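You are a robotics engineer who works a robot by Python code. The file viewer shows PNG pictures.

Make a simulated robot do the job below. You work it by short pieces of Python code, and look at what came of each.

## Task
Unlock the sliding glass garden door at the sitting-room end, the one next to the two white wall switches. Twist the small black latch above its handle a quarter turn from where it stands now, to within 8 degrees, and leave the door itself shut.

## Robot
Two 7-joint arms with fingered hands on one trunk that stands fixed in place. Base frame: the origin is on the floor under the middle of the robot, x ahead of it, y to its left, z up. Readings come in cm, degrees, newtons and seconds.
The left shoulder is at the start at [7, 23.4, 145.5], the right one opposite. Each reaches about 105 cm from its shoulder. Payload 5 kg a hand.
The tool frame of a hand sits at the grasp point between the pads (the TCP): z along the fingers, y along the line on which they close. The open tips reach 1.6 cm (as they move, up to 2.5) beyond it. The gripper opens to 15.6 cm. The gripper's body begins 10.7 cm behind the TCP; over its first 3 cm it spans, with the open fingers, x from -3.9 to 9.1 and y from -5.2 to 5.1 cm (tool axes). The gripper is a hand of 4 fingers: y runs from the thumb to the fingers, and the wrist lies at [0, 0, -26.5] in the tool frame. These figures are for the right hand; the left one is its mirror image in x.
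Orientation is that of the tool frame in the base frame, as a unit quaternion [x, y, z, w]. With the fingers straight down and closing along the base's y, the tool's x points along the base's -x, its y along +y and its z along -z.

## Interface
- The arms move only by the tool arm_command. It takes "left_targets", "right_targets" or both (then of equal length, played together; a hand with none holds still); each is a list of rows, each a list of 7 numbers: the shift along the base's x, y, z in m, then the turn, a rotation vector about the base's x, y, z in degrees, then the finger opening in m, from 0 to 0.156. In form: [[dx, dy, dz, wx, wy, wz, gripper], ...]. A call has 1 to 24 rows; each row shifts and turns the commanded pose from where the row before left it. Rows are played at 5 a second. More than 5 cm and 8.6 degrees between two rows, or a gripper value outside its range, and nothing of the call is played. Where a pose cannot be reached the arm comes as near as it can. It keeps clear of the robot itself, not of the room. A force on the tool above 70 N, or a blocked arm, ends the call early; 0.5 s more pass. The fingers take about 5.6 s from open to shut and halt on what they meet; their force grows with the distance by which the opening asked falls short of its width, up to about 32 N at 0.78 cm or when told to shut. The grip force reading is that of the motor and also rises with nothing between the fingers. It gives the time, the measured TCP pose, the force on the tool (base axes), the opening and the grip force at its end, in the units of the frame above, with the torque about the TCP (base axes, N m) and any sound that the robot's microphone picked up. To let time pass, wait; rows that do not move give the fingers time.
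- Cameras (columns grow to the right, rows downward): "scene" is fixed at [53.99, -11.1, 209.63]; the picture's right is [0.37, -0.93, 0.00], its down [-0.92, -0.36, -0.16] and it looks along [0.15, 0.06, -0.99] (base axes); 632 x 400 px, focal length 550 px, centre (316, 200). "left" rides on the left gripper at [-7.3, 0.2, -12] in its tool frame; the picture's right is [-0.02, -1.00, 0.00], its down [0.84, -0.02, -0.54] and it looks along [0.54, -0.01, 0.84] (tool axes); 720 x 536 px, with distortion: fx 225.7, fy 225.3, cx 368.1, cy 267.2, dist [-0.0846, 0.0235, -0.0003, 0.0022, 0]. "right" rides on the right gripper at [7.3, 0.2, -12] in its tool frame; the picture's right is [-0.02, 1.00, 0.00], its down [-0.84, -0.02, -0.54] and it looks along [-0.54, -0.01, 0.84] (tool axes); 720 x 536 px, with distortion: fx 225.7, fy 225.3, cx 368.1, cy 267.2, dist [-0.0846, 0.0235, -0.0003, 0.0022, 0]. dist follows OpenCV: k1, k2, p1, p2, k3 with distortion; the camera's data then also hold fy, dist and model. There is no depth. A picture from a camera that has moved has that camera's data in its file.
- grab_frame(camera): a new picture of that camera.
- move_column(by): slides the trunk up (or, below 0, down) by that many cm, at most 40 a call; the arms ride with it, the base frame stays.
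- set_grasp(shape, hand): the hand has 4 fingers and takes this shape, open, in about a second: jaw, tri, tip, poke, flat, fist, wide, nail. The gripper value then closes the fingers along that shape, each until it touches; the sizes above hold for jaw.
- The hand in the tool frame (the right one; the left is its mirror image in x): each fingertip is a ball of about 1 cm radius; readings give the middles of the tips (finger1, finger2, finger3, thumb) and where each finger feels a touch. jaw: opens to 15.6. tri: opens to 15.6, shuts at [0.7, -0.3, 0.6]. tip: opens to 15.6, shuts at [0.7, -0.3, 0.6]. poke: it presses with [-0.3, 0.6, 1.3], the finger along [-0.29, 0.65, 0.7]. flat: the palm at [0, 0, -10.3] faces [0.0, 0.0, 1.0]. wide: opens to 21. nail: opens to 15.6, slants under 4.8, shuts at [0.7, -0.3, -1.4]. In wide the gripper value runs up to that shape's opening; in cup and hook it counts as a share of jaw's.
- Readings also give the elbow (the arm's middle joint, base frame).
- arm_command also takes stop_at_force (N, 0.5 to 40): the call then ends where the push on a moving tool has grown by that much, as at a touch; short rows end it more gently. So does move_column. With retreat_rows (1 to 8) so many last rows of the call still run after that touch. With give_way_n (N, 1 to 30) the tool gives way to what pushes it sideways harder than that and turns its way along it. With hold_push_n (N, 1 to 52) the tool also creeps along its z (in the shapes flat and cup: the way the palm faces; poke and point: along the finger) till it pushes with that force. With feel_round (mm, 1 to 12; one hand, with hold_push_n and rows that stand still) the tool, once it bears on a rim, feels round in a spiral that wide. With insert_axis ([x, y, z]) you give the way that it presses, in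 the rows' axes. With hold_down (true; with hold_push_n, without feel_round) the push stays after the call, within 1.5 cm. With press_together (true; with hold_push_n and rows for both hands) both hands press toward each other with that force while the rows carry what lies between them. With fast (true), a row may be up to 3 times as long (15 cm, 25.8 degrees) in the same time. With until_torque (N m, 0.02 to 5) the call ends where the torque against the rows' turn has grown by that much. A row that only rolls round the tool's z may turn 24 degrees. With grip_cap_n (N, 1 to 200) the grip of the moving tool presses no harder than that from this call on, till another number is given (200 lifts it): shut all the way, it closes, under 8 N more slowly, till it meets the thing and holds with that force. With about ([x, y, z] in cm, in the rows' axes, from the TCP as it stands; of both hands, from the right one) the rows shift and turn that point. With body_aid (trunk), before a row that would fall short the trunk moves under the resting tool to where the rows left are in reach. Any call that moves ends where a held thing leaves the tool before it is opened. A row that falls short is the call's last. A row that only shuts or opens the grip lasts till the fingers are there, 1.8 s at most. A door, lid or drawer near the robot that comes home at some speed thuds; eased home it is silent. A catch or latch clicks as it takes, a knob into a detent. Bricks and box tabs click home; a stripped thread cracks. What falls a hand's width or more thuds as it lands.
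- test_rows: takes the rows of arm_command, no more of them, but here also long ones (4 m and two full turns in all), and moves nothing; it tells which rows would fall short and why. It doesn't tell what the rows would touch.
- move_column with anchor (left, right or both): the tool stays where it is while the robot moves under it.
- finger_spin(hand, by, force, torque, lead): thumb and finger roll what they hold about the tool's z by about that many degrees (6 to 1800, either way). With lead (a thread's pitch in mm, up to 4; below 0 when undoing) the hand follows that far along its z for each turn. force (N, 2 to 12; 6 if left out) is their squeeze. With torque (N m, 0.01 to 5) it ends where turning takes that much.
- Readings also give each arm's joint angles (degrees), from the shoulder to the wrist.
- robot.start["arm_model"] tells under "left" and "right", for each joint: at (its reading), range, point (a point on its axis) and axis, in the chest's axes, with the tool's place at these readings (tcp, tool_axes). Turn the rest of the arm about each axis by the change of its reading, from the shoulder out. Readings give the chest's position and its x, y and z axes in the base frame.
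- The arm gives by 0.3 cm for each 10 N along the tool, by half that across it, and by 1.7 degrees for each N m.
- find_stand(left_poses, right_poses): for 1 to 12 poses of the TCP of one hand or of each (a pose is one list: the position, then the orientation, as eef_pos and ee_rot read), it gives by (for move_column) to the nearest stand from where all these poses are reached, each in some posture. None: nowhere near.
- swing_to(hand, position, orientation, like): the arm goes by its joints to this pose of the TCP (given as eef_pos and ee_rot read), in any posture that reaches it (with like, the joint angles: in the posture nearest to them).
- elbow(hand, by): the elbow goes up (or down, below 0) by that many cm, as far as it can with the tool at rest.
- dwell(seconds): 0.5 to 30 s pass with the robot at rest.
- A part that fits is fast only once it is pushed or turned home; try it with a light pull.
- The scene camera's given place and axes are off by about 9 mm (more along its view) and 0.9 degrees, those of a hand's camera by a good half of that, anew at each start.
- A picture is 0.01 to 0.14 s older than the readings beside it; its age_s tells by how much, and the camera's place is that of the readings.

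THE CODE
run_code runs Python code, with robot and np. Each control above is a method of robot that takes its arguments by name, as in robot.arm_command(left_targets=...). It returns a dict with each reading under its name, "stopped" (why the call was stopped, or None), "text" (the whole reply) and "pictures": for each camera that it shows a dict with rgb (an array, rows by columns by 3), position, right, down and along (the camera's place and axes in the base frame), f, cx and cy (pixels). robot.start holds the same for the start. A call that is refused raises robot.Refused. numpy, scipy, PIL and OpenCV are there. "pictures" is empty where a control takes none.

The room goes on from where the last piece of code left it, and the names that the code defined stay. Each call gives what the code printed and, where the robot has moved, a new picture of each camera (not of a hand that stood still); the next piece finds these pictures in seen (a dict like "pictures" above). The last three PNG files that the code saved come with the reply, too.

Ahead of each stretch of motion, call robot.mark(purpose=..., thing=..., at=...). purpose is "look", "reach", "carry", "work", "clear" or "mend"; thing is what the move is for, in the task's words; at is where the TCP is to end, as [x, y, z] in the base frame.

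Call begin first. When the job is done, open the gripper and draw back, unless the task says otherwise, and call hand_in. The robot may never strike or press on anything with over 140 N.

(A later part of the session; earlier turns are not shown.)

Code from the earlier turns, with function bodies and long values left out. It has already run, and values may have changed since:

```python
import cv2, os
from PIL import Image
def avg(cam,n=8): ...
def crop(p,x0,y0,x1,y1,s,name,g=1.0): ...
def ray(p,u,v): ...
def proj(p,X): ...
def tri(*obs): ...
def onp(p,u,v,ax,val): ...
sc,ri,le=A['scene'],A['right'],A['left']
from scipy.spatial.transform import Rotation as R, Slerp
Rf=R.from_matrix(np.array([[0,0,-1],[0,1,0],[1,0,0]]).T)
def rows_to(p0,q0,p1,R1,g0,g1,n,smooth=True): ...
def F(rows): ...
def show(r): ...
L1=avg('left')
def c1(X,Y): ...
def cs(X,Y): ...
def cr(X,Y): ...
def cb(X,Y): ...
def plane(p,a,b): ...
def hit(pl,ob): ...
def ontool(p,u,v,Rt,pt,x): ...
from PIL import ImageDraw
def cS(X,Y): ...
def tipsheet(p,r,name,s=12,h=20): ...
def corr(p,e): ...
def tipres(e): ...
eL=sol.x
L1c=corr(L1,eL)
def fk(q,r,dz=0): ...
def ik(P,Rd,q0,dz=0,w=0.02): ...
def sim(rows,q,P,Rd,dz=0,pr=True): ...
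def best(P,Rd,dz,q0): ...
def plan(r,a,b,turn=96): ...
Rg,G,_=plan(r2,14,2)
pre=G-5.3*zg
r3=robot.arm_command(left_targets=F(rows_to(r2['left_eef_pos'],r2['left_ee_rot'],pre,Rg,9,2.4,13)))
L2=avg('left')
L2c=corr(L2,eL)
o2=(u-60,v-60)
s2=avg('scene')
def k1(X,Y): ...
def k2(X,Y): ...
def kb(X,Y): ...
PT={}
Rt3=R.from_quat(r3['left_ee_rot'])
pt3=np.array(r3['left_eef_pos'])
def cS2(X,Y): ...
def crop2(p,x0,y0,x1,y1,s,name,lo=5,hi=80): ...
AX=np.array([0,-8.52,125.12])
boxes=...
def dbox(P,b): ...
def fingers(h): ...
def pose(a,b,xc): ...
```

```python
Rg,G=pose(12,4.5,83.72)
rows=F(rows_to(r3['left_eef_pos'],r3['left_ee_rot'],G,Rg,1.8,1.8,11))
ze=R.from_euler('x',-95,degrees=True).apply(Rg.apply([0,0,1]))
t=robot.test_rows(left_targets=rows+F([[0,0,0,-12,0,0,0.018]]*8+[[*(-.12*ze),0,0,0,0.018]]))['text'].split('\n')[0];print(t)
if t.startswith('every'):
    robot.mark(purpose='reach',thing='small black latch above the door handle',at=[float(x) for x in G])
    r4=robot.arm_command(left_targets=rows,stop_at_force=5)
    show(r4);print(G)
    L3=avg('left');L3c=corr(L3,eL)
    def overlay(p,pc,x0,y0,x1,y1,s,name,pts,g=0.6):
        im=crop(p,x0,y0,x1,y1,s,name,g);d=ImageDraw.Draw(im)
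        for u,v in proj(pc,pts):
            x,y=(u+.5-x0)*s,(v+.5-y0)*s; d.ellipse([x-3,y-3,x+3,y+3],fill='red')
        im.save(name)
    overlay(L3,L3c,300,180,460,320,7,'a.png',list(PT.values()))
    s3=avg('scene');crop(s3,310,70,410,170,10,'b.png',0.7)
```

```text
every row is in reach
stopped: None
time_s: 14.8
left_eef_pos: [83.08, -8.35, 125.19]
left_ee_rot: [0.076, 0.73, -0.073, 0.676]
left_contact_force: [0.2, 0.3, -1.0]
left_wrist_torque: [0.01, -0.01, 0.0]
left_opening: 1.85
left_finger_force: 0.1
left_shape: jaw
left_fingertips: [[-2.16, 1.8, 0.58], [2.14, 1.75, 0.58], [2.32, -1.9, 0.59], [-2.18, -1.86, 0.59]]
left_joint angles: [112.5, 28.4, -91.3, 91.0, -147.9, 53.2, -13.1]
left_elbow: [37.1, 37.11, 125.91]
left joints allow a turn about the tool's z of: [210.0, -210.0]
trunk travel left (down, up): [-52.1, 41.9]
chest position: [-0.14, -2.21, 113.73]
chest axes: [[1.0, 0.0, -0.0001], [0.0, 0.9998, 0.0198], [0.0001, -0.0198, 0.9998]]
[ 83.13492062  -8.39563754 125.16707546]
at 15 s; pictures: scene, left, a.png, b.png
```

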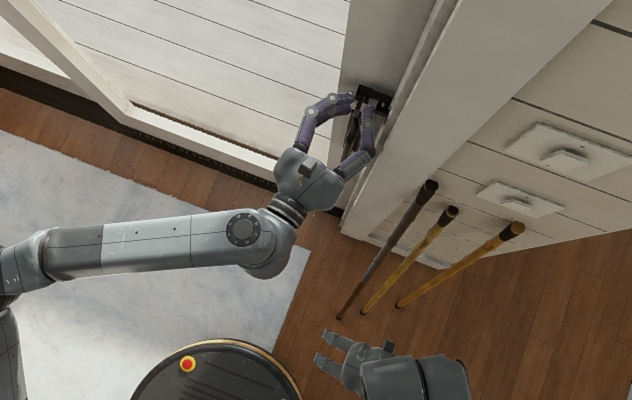

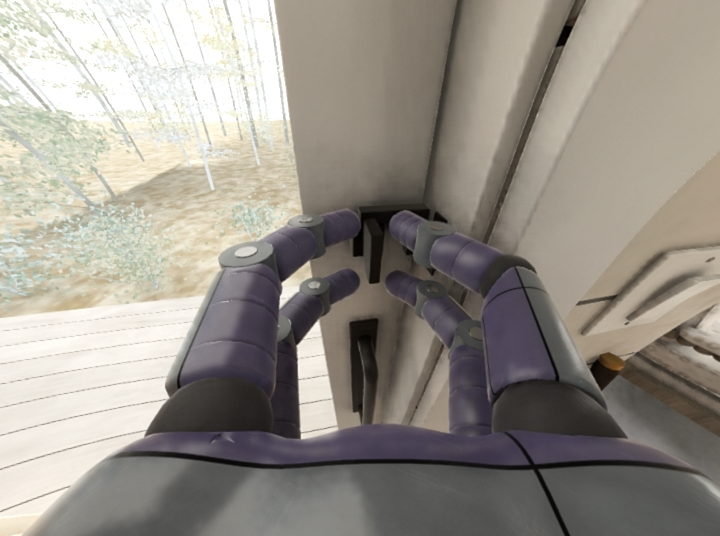

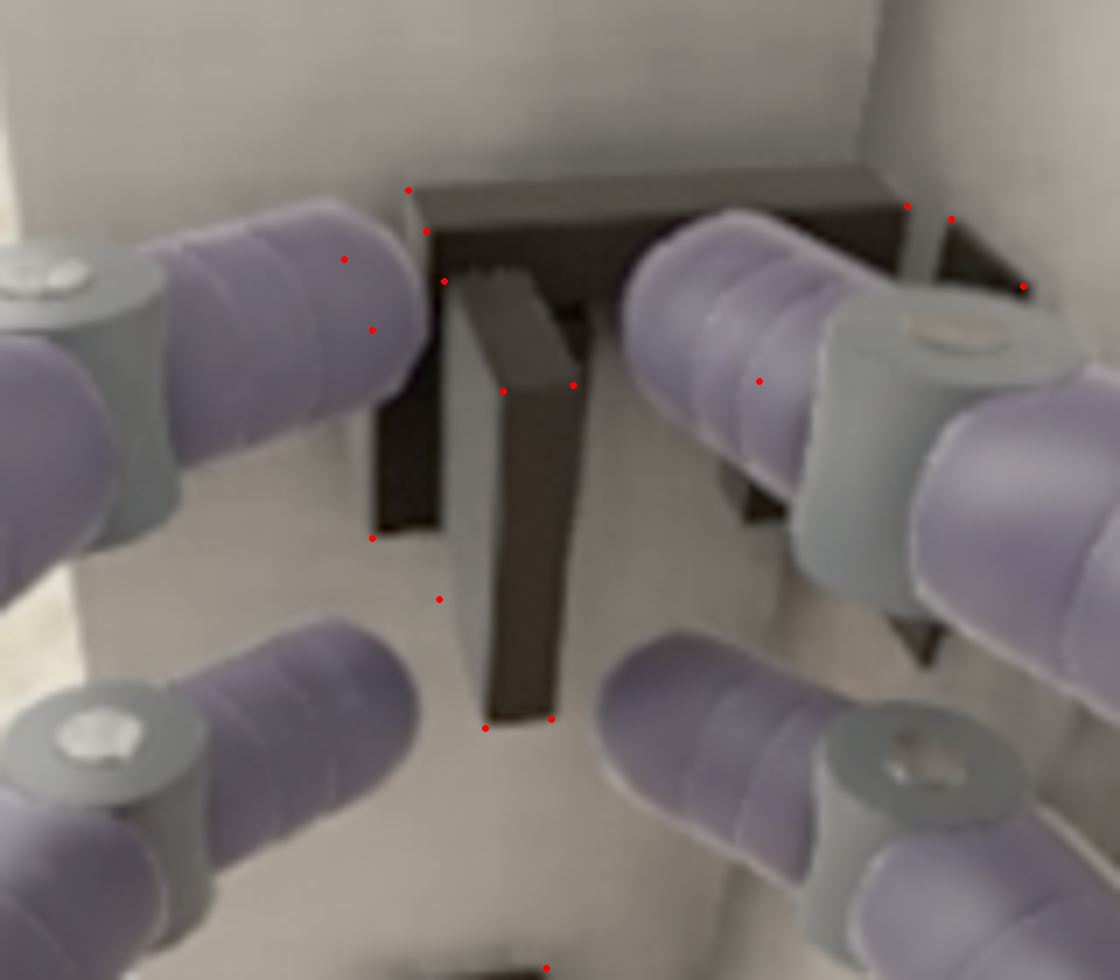

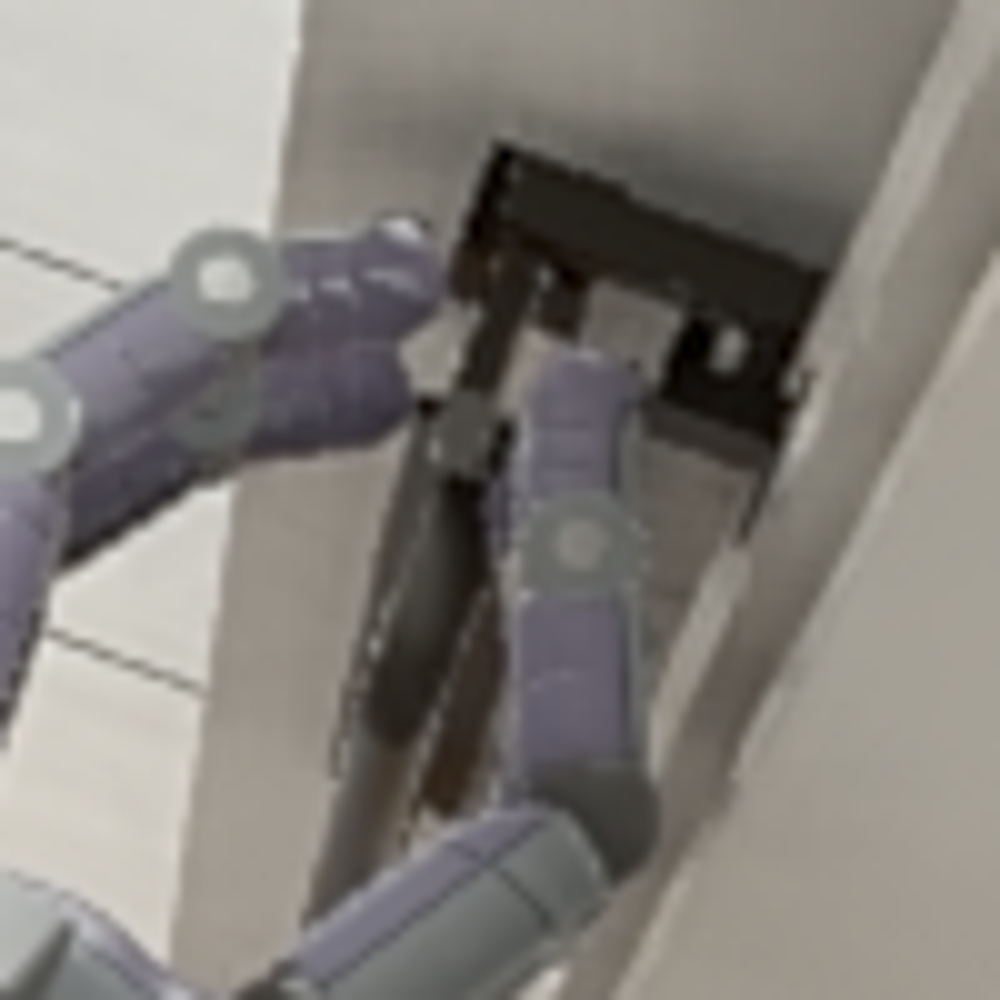

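```python
r5=robot.arm_command(left_targets=[[0,0,0,0,0,0,0.0]]*3,grip_cap_n=14)
show(r5)
L4=avg('left');L4c=corr(L4,eL)
overlay(L4,L4c,300,180,460,320,7,'a.png',list(PT.values()))
s4=avg('scene');crop(s4,310,70,410,170,10,'b.png',0.7)
```

```text
stopped: None
time_s: 16.4
left_eef_pos: [83.19, -8.42, 125.17]
left_ee_rot: [0.075, 0.729, -0.073, 0.676]
left_contact_force: [1.3, 0.2, 2.4]
left_mean force: [0.25, 0.23, 0.48]
left_wrist_torque: [0.01, 0.03, 0.09]
left_opening: 0.51
left_finger_force: 9.8
left_shape: jaw
left_fingertips: [[-2.16, 0.95, 0.61], [2.22, 1.0, 0.55], [2.21, -1.15, 0.55], [-2.32, -1.05, 0.54]]
left_touch: [[-1.9, 0.34, 0.69], [2.17, 0.29, 0.78], [2.18, -0.67, 0.52], [-1.85, -0.5, 0.48]]
left_joint angles: [112.5, 28.3, -91.2, 90.9, -147.9, 53.3, -13.0]
left_elbow: [37.15, 37.11, 125.71]
left joints allow a turn about the tool's z of: [210.0, -210.0]
trunk travel left (down, up): [-52.1, 41.9]
chest position: [-0.13, -2.2, 113.73]
chest axes: [[1.0, 0.0001, -0.0002], [-0.0001, 0.9998, 0.0196], [0.0002, -0.0196, 0.9998]]
at 16 s; pictures: scene, left, a.png, b.png
```

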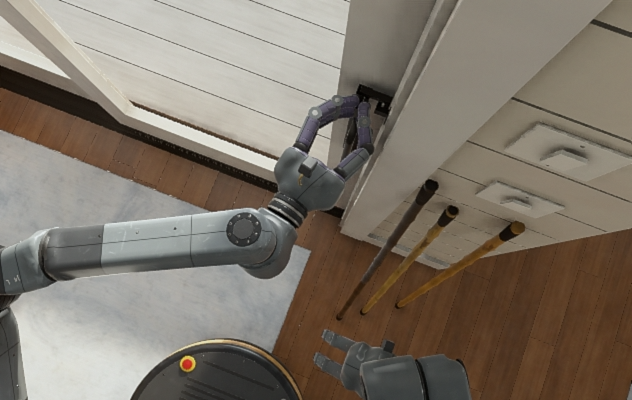

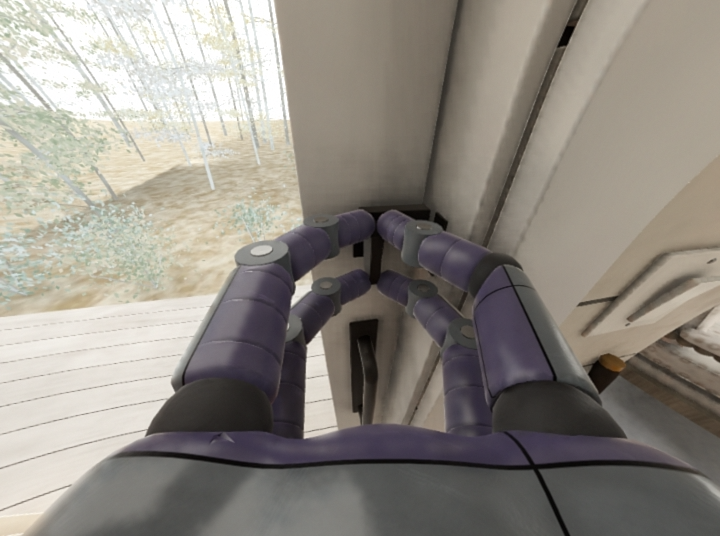

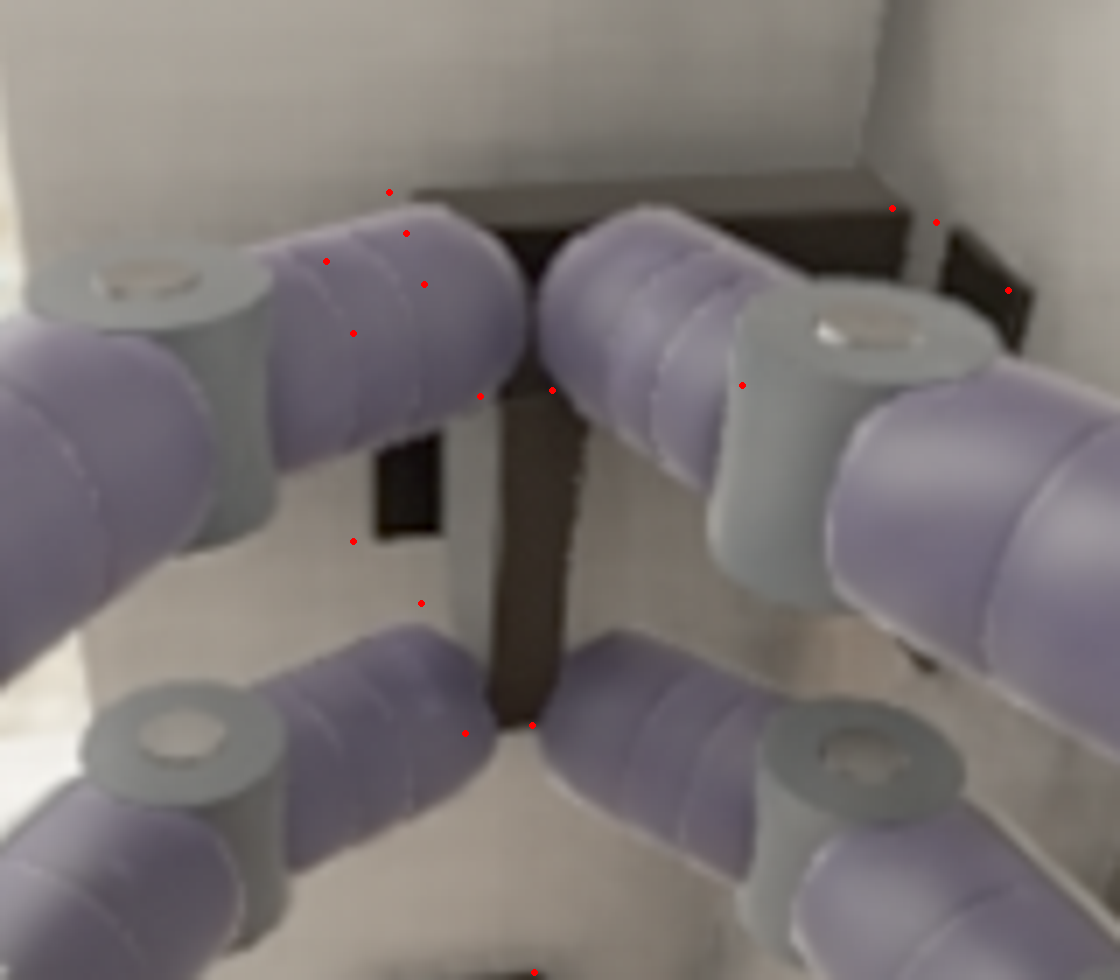

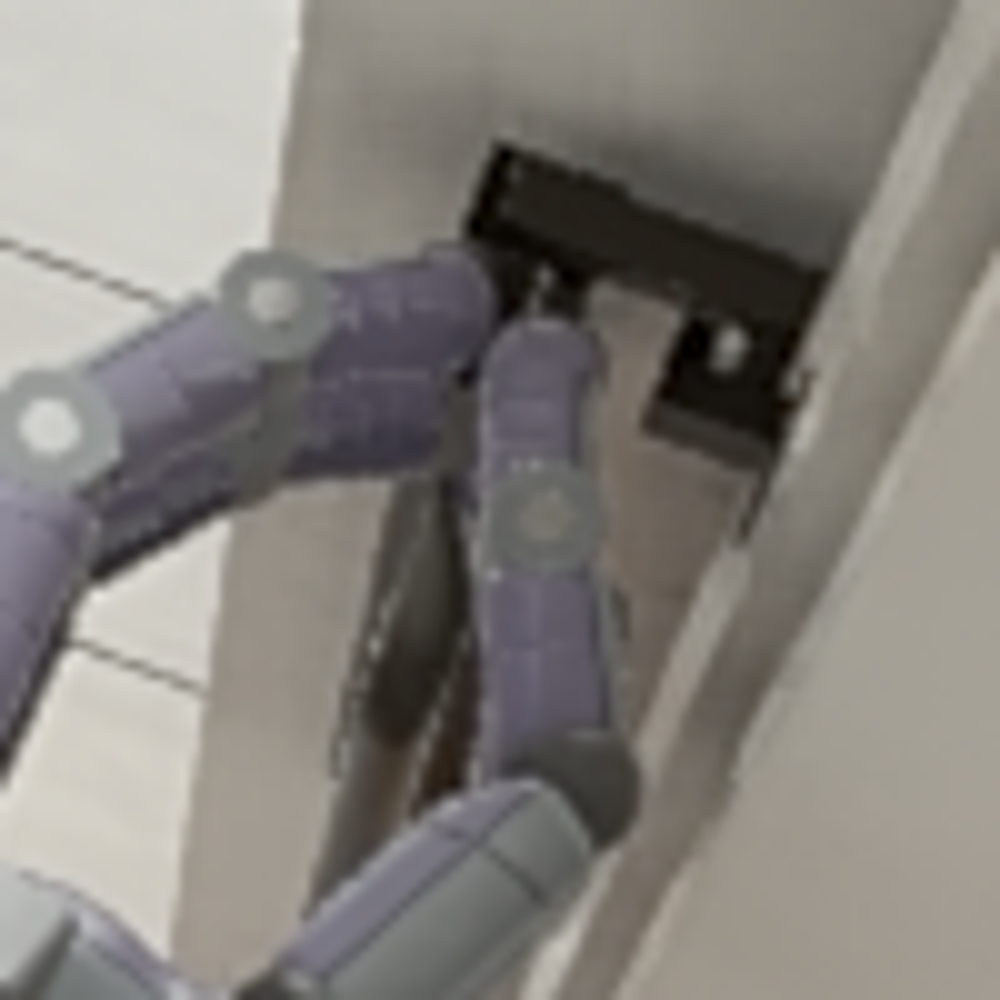

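```python
ab=np.array([0.55,-0.14,-0.06])
end=np.array(r5['left_eef_pos'])+ab-R.from_euler('x',-90,degrees=True).apply(ab)
robot.mark(purpose='work',thing='small black latch above the door handle',at=[float(x) for x in end])
r6=robot.arm_command(left_targets=[[0,0,0,-w,0,0,0.0] for w in [2,3,5,5,5,5,5,5,5,5]],about=[float(x) for x in ab],until_torque=0.6)
show(r6)
print((R.from_quat(r6['left_ee_rot'])*R.from_quat(r5['left_ee_rot']).inv()).as_rotvec(degrees=True))
def rot(f): return [R.from_euler('x',-f,degrees=True).apply(v-AX)+AX if k[:3] in('fin','hoo') else v for k,v in PT.items()]
L5=avg('left');L5c=corr(L5,eL)
overlay(L5,L5c,300,180,480,330,6,'a.png',rot(45))
s5=avg('scene');crop(s5,310,70,410,170,10,'b.png',0.7)
```

```text
stopped: None
time_s: 18.9
left_eef_pos: [82.99, -8.26, 125.05]
left_ee_rot: [-0.188, 0.648, -0.344, 0.653]
left_contact_force: [-0.5, 1.0, -0.2]
left_wrist_torque: [0.09, 0.14, 0.07]
left_opening: 0.48
left_finger_force: 13.9
left_shape: jaw
left_fingertips: [[-2.18, 0.74, 0.53], [2.16, 1.09, 0.58], [2.29, -1.1, 0.62], [-2.29, -1.0, 0.53]]
left_touch: [[-1.82, 0.36, 0.73], [2.25, 0.33, 0.72], [2.19, -0.51, 0.43], [-1.82, -0.51, 0.47]]
left_joint angles: [111.3, 28.4, -94.3, 95.4, -164.5, 55.3, 43.7]
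left_elbow: [37.39, 37.16, 125.42]
left joints allow a turn about the tool's z of: [270.0, -130.0]
trunk travel left (down, up): [-52.1, 41.9]
chest position: [-0.05, -2.3, 113.86]
chest axes: [[1.0, 0.0001, -0.0005], [-0.0001, 0.9998, 0.0194], [0.0005, -0.0194, 0.9998]]
[-44.62474585   0.18048134   0.09135765]
at 19 s; pictures: scene, left, a.png, b.png
```

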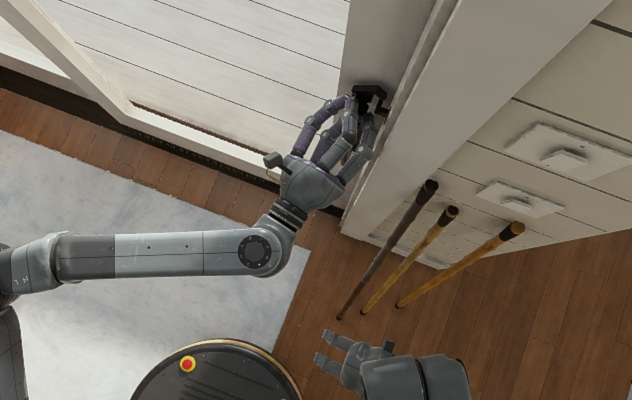

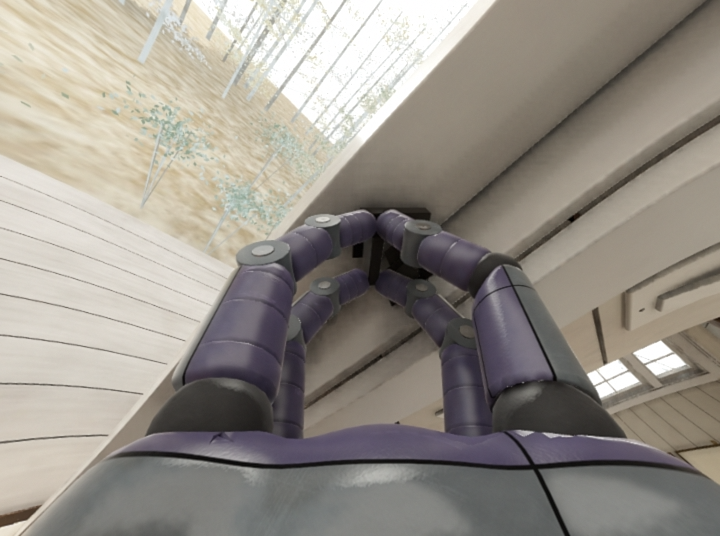

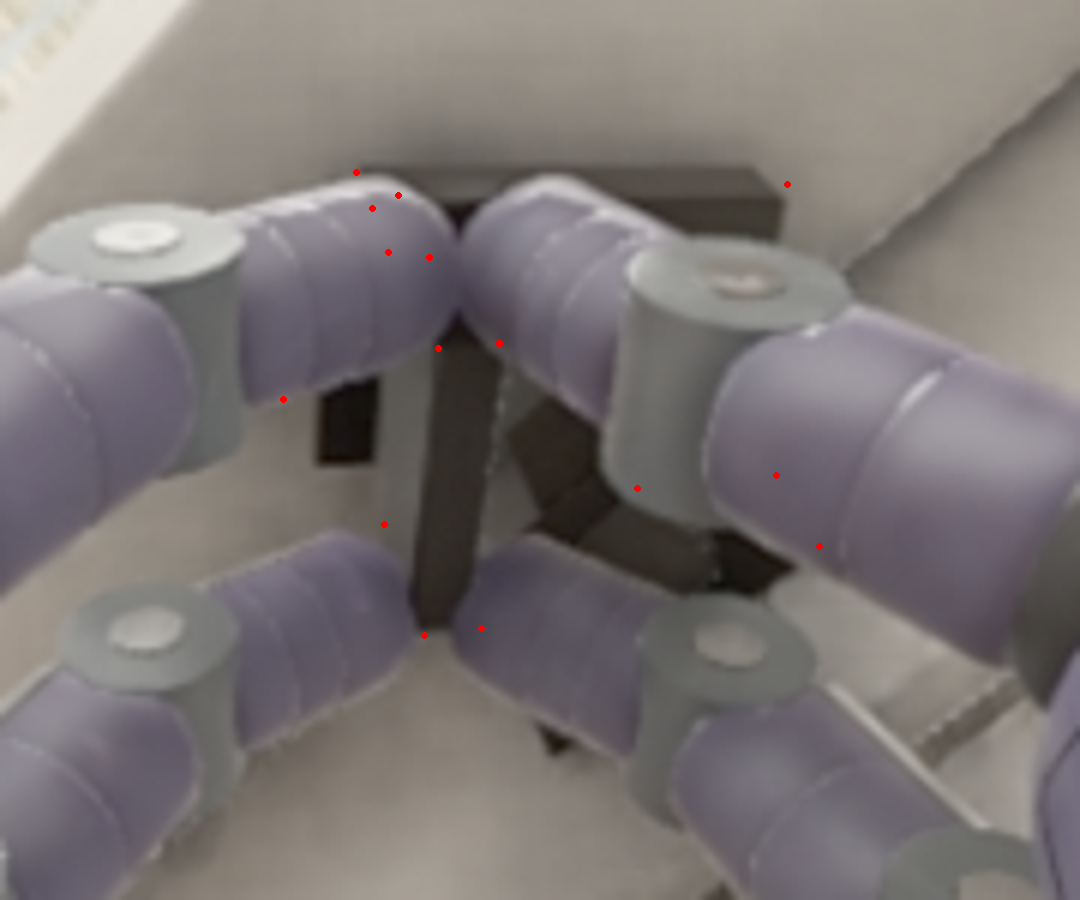

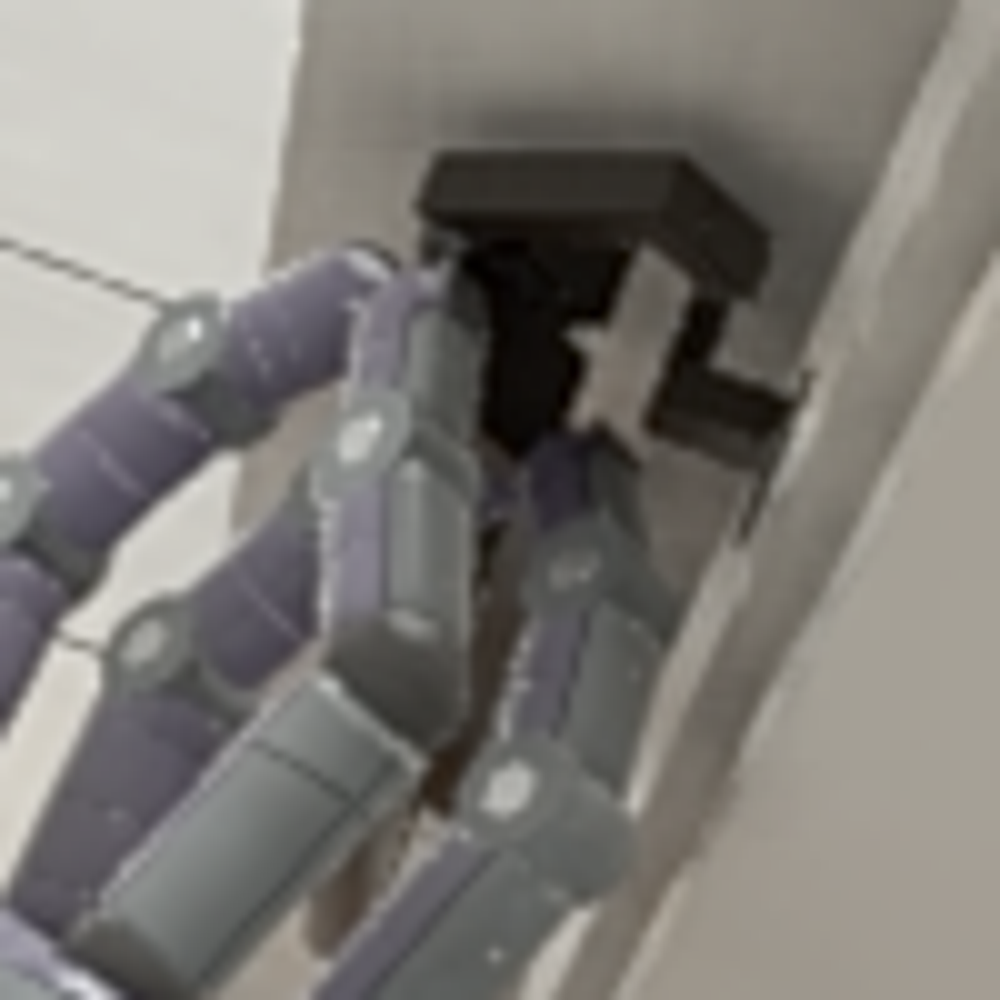

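```python
ab2=R.from_euler('x',-45,degrees=True).apply(ab)
rows=[[0,0,0,-w,0,0,0.0] for w in [2,3,3.5,3.5,3.5,3.5,3.5,3.5,3.5,3.5,3.5,3,3,2,2,1.5]]
print(sum(r[3] for r in rows))
t=robot.test_rows(left_targets=F(rows+[[*(-.12*ze),0,0,0,0.018]]))['text'].split('\n')[0];print(t)
if t.startswith('every'):
    r7=robot.arm_command(left_targets=rows,about=[float(x) for x in ab2],until_torque=0.35)
    show(r7)
    w=(R.from_quat(r7['left_ee_rot'])*R.from_quat(r5['left_ee_rot']).inv()).as_rotvec(degrees=True);print(w)
    def rot(f): return [R.from_euler('x',-f,degrees=True).apply(v-AX)+AX if k[:3] in('fin','hoo','blk') else v for k,v in PT.items()]
    L6=avg('left');L6c=corr(L6,eL)
    overlay(L6,L6c,300,180,480,330,6,'a.png',rot(90))
    s6=avg('scene');crop(s6,310,60,410,160,10,'b.png',0.7)
```

```text
-48.0
every row is in reach
stopped: None
time_s: 22.6
left_eef_pos: [83.08, -8.32, 124.76]
left_ee_rot: [0.437, -0.453, 0.577, -0.52]
left_contact_force: [-0.2, 2.3, 0.1]
left_wrist_torque: [0.09, 0.1, -0.05]
left_opening: 0.55
left_finger_force: 13.9
left_shape: jaw
left_fingertips: [[-2.18, 0.74, 0.53], [2.16, 1.09, 0.58], [2.29, -1.1, 0.62], [-2.19, -1.01, 0.48]]
left_touch: [[-1.77, 0.35, 0.61], [2.34, 0.55, 0.82], [2.18, -0.34, 0.42], [-1.75, -0.57, 0.45]]
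left_joint angles: [126.4, 15.9, -115.1, 92.8, -164.6, 65.5, 113.3]
left_elbow: [35.49, 29.95, 133.56]
left joints allow a turn about the tool's z of: [310.0, -60.0]
trunk travel left (down, up): [-52.1, 41.9]
chest position: [0.04, -2.11, 113.88]
chest axes: [[1.0, 0.0002, -0.0008], [-0.0002, 0.9998, 0.0195], [0.0008, -0.0195, 0.9998]]
[-9.25030125e+01  2.97761977e-01  5.84248974e-02]
at 23 s; pictures: scene, left, a.png, b.png
```

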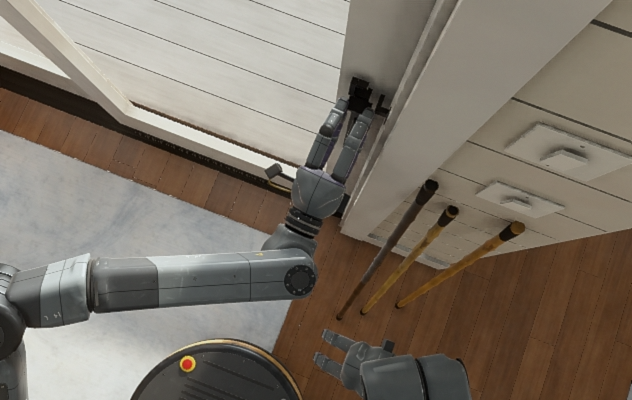

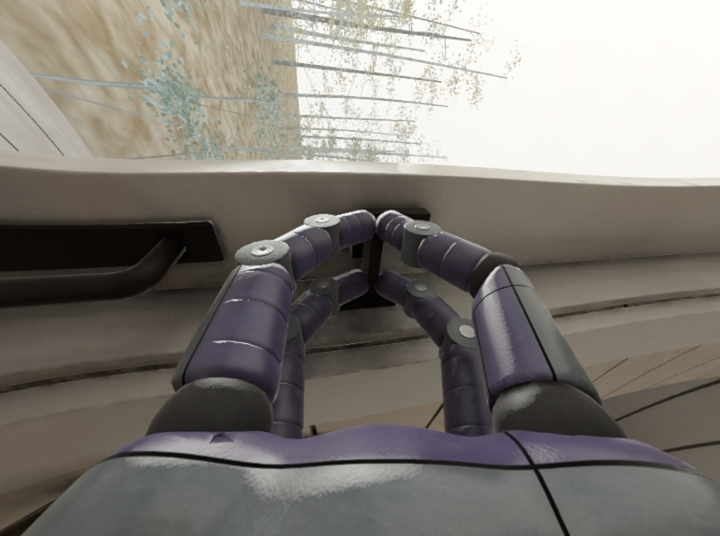

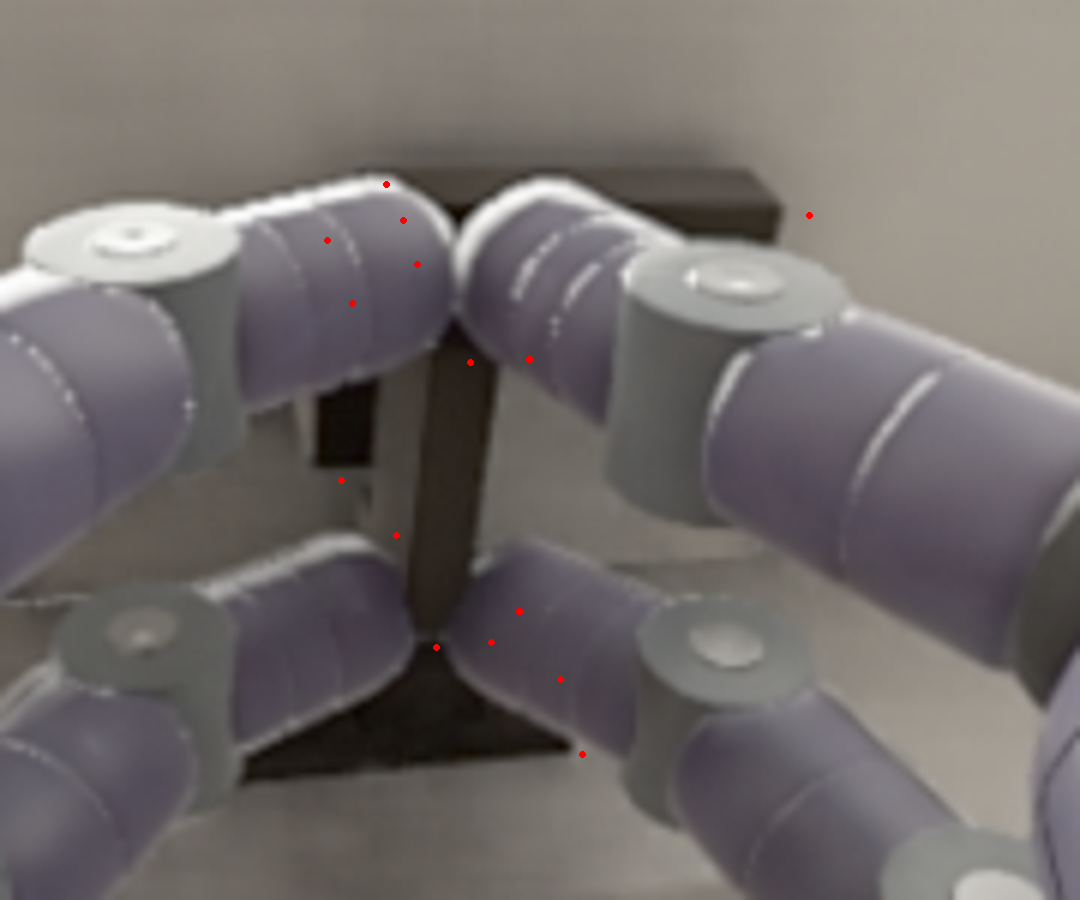

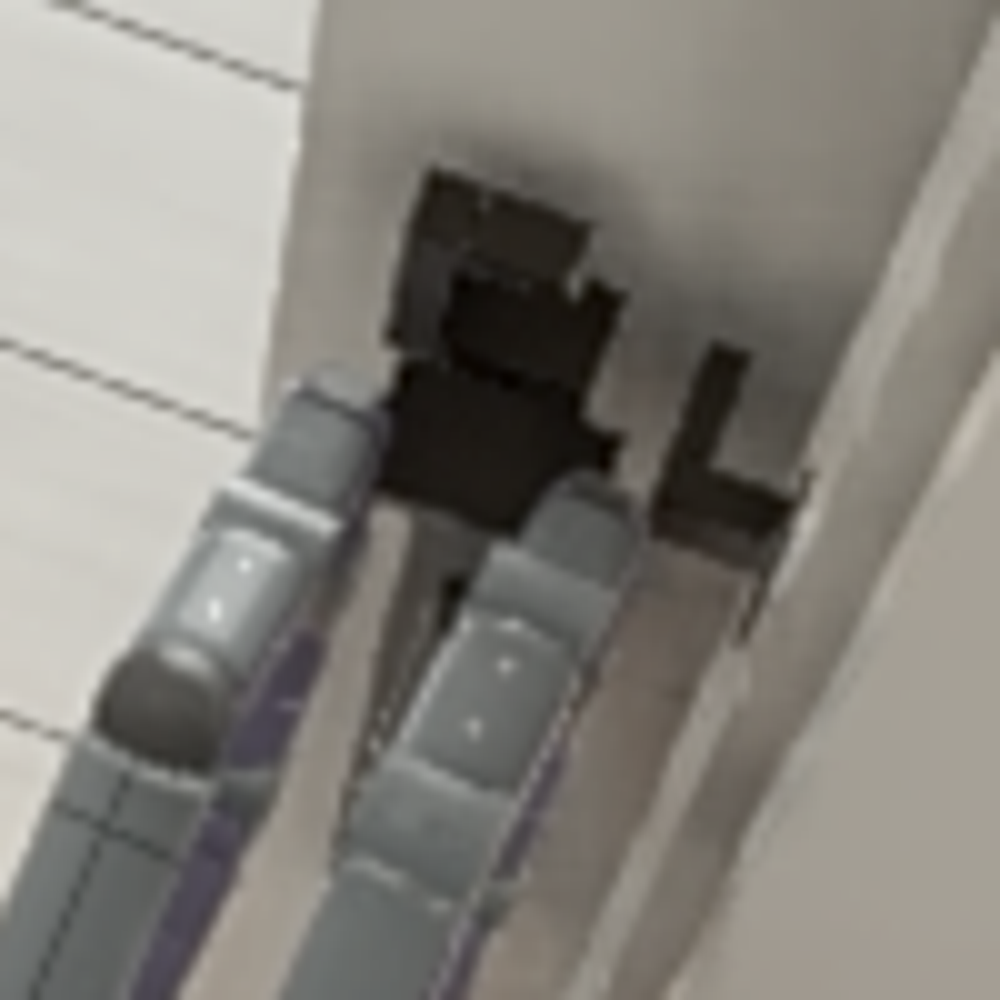

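```python
rows=[[0,0,0,0,0,0,0.022]]
st=[.004,.008,.01,.012,.012,.012,.012,.012,.012,.012,.01,.008,.005,.003]
for i,s in enumerate(st): rows.append([-s,0.12*s,0,0,0,0,0.022+0.0055*(i+1)])
t=robot.test_rows(left_targets=rows)['text'].split('\n')[0];print(t)
if t.startswith('every'):
    end=np.array(r7['left_eef_pos'])+100*np.array(rows)[:,:3].sum(0)
    robot.mark(purpose='clear',thing='small black latch above the door handle',at=[float(x) for x in end])
    r8=robot.arm_command(left_targets=rows)
    show(r8)
    L7=avg('left');L7c=corr(L7,eL)
    u,v=proj(L7c,[84,-9,126])[0].astype(int);o7=(u-45,v-40);print(o7)
    crop(L7,u-45,v-40,u+45,v+40,12,'a.png',0.55)
    s7=avg('scene')
    a=crop(sc,310,60,420,230,5,'/tmp/x.jpg',0.7);b=crop(s7,310,60,420,230,5,'/tmp/x.jpg',0.7)
    W=Image.new('RGB',(1100,850));W.paste(a,(0,0));W.paste(b,(550,0));W.save('b.png')
```

```text
every row is in reach
stopped: None
time_s: 26.7
left_eef_pos: [69.79, -6.87, 125.03]
left_ee_rot: [0.436, -0.453, 0.577, -0.521]
left_contact_force: [-0.1, -0.3, 0.3]
left_wrist_torque: [-0.01, 0.01, 0.0]
left_opening: 9.68
left_finger_force: 0.0
left_shape: jaw
left_fingertips: [[-2.25, 5.93, 0.63], [2.21, 5.84, 0.64], [2.15, -5.98, 0.62], [-2.33, -5.9, 0.54]]
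left_joint angles: [134.8, 23.4, -112.8, 115.8, -159.5, 79.1, 113.6]
left_elbow: [31.52, 34.84, 136.28]
left joints allow a turn about the tool's z of: [320.0, -60.0]
trunk travel left (down, up): [-52.1, 41.9]
chest position: [0.05, -2.2, 113.71]
chest axes: [[1.0, 0.0, -0.0001], [0.0, 0.9998, 0.0196], [0.0001, -0.0196, 0.9998]]
(np.int64(308), np.int64(167))
at 27 s; pictures: scene, left, a.png, b.png
```

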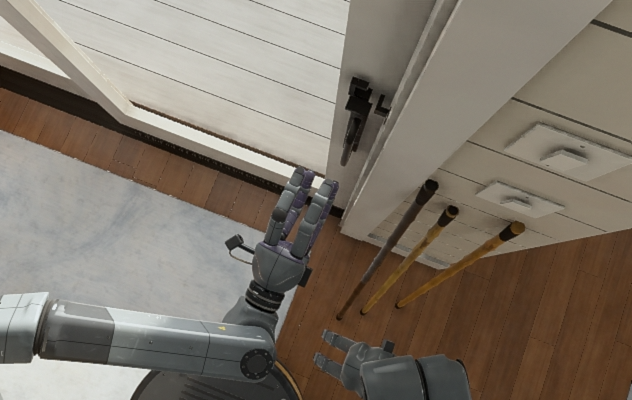

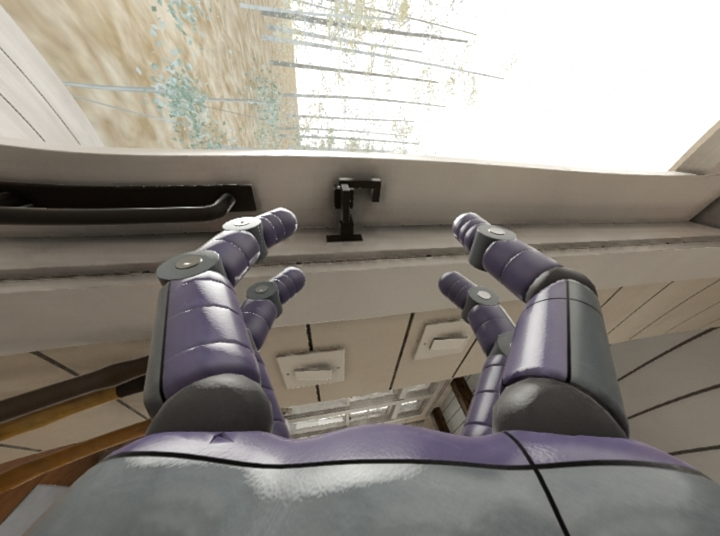

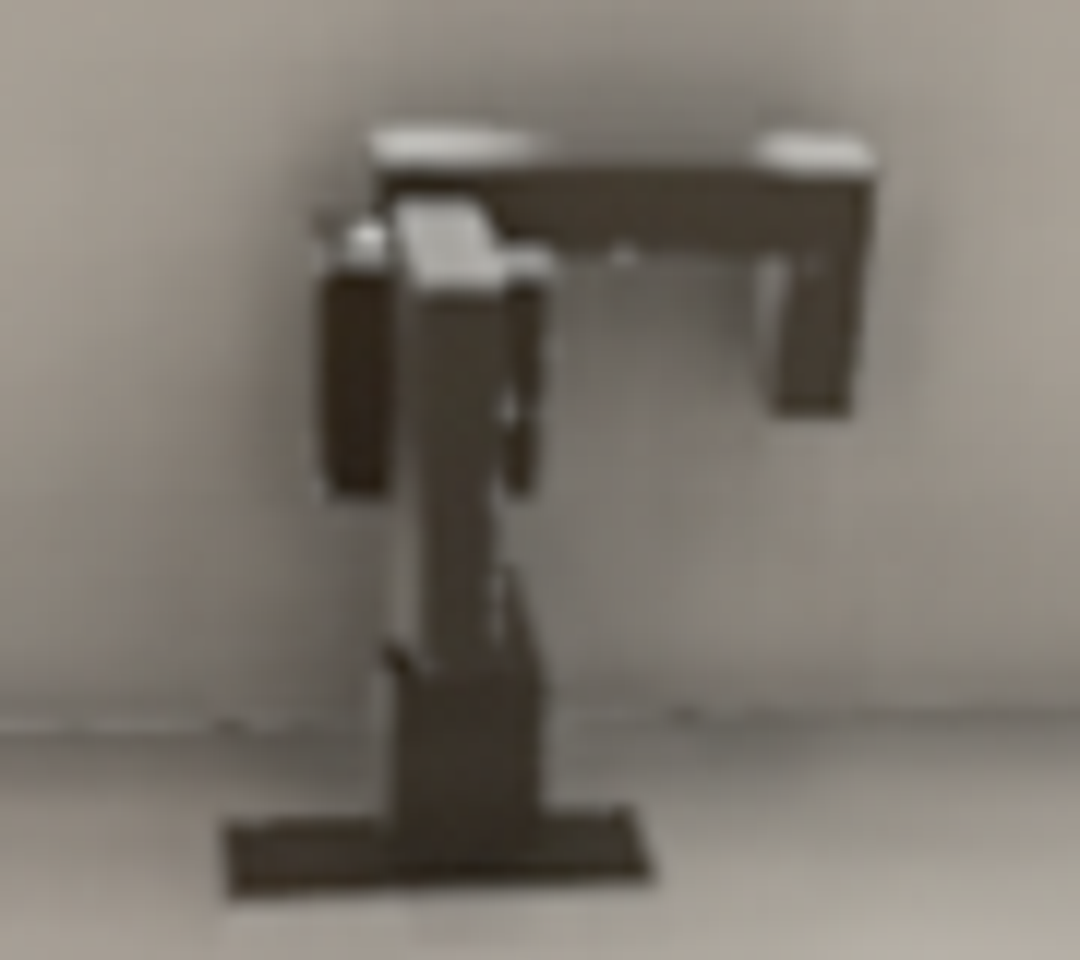

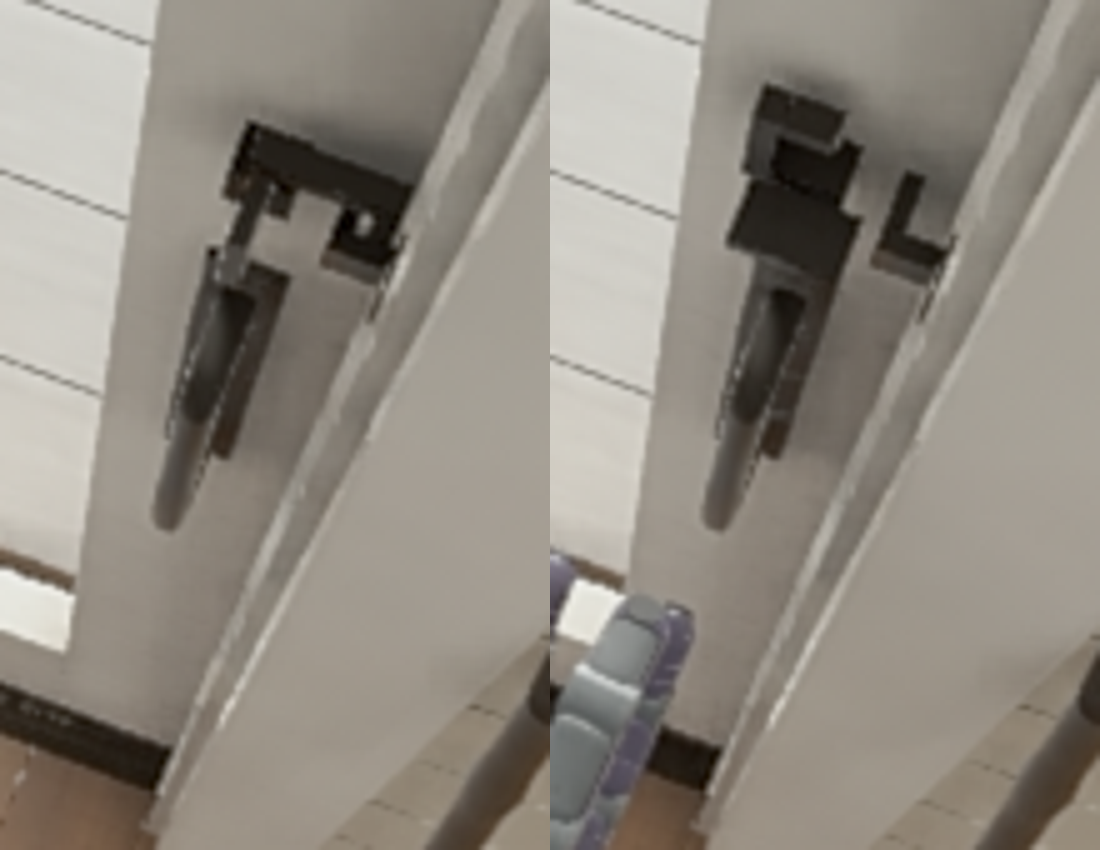

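```python
def k7(X,Y): return (L7c,o7[0]+X/12-0.5,o7[1]+Y/12-0.5)
def k3(X,Y): return (L3c,300+X/7-0.5,180+Y/7-0.5)
def ang(a,b,x):
    d=onp(*b,0,x)-onp(*a,0,x);return np.degrees(np.arctan2(d[2],-d[1]))
print('hook',ang(k7(378,167),k7(876,172),85.75)-ang(k3(428,232),k3(908,205),85.75))
print('fin',(ang(k7(422,640),k7(420,293),83.2)-ang(k3(490,722),k3(503,392),83.2))%360)
import time; time.sleep(2)
s8=avg('scene')
g=lambda p,b:p['rgb'][b[1]:b[3],b[0]:b[2]].mean(2).astype(np.float32)
print('handle shift px',cv2.phaseCorrelate(g(sc,(322,125,372,165)),g(s8,(322,125,372,165))))
print('canes/switch diff',np.abs(g(sc,(380,120,630,320))-g(s8,(380,120,630,320))).mean())
print('latch diff since release',np.abs(g(s7,(340,70,395,120))-g(s8,(340,70,395,120))).max())
```

```text
hook 89.887655478264
fin 90.51610586971191
handle shift px ((0.10027206899870933, 0.0038040036489341844), 1.0019874951839447)
canes/switch diff 1.5499858
latch diff since release 1.375
at 27 s; pictures: none, as the robot has not moved
```

Request:
hand_in()

```text
Handed in.
```

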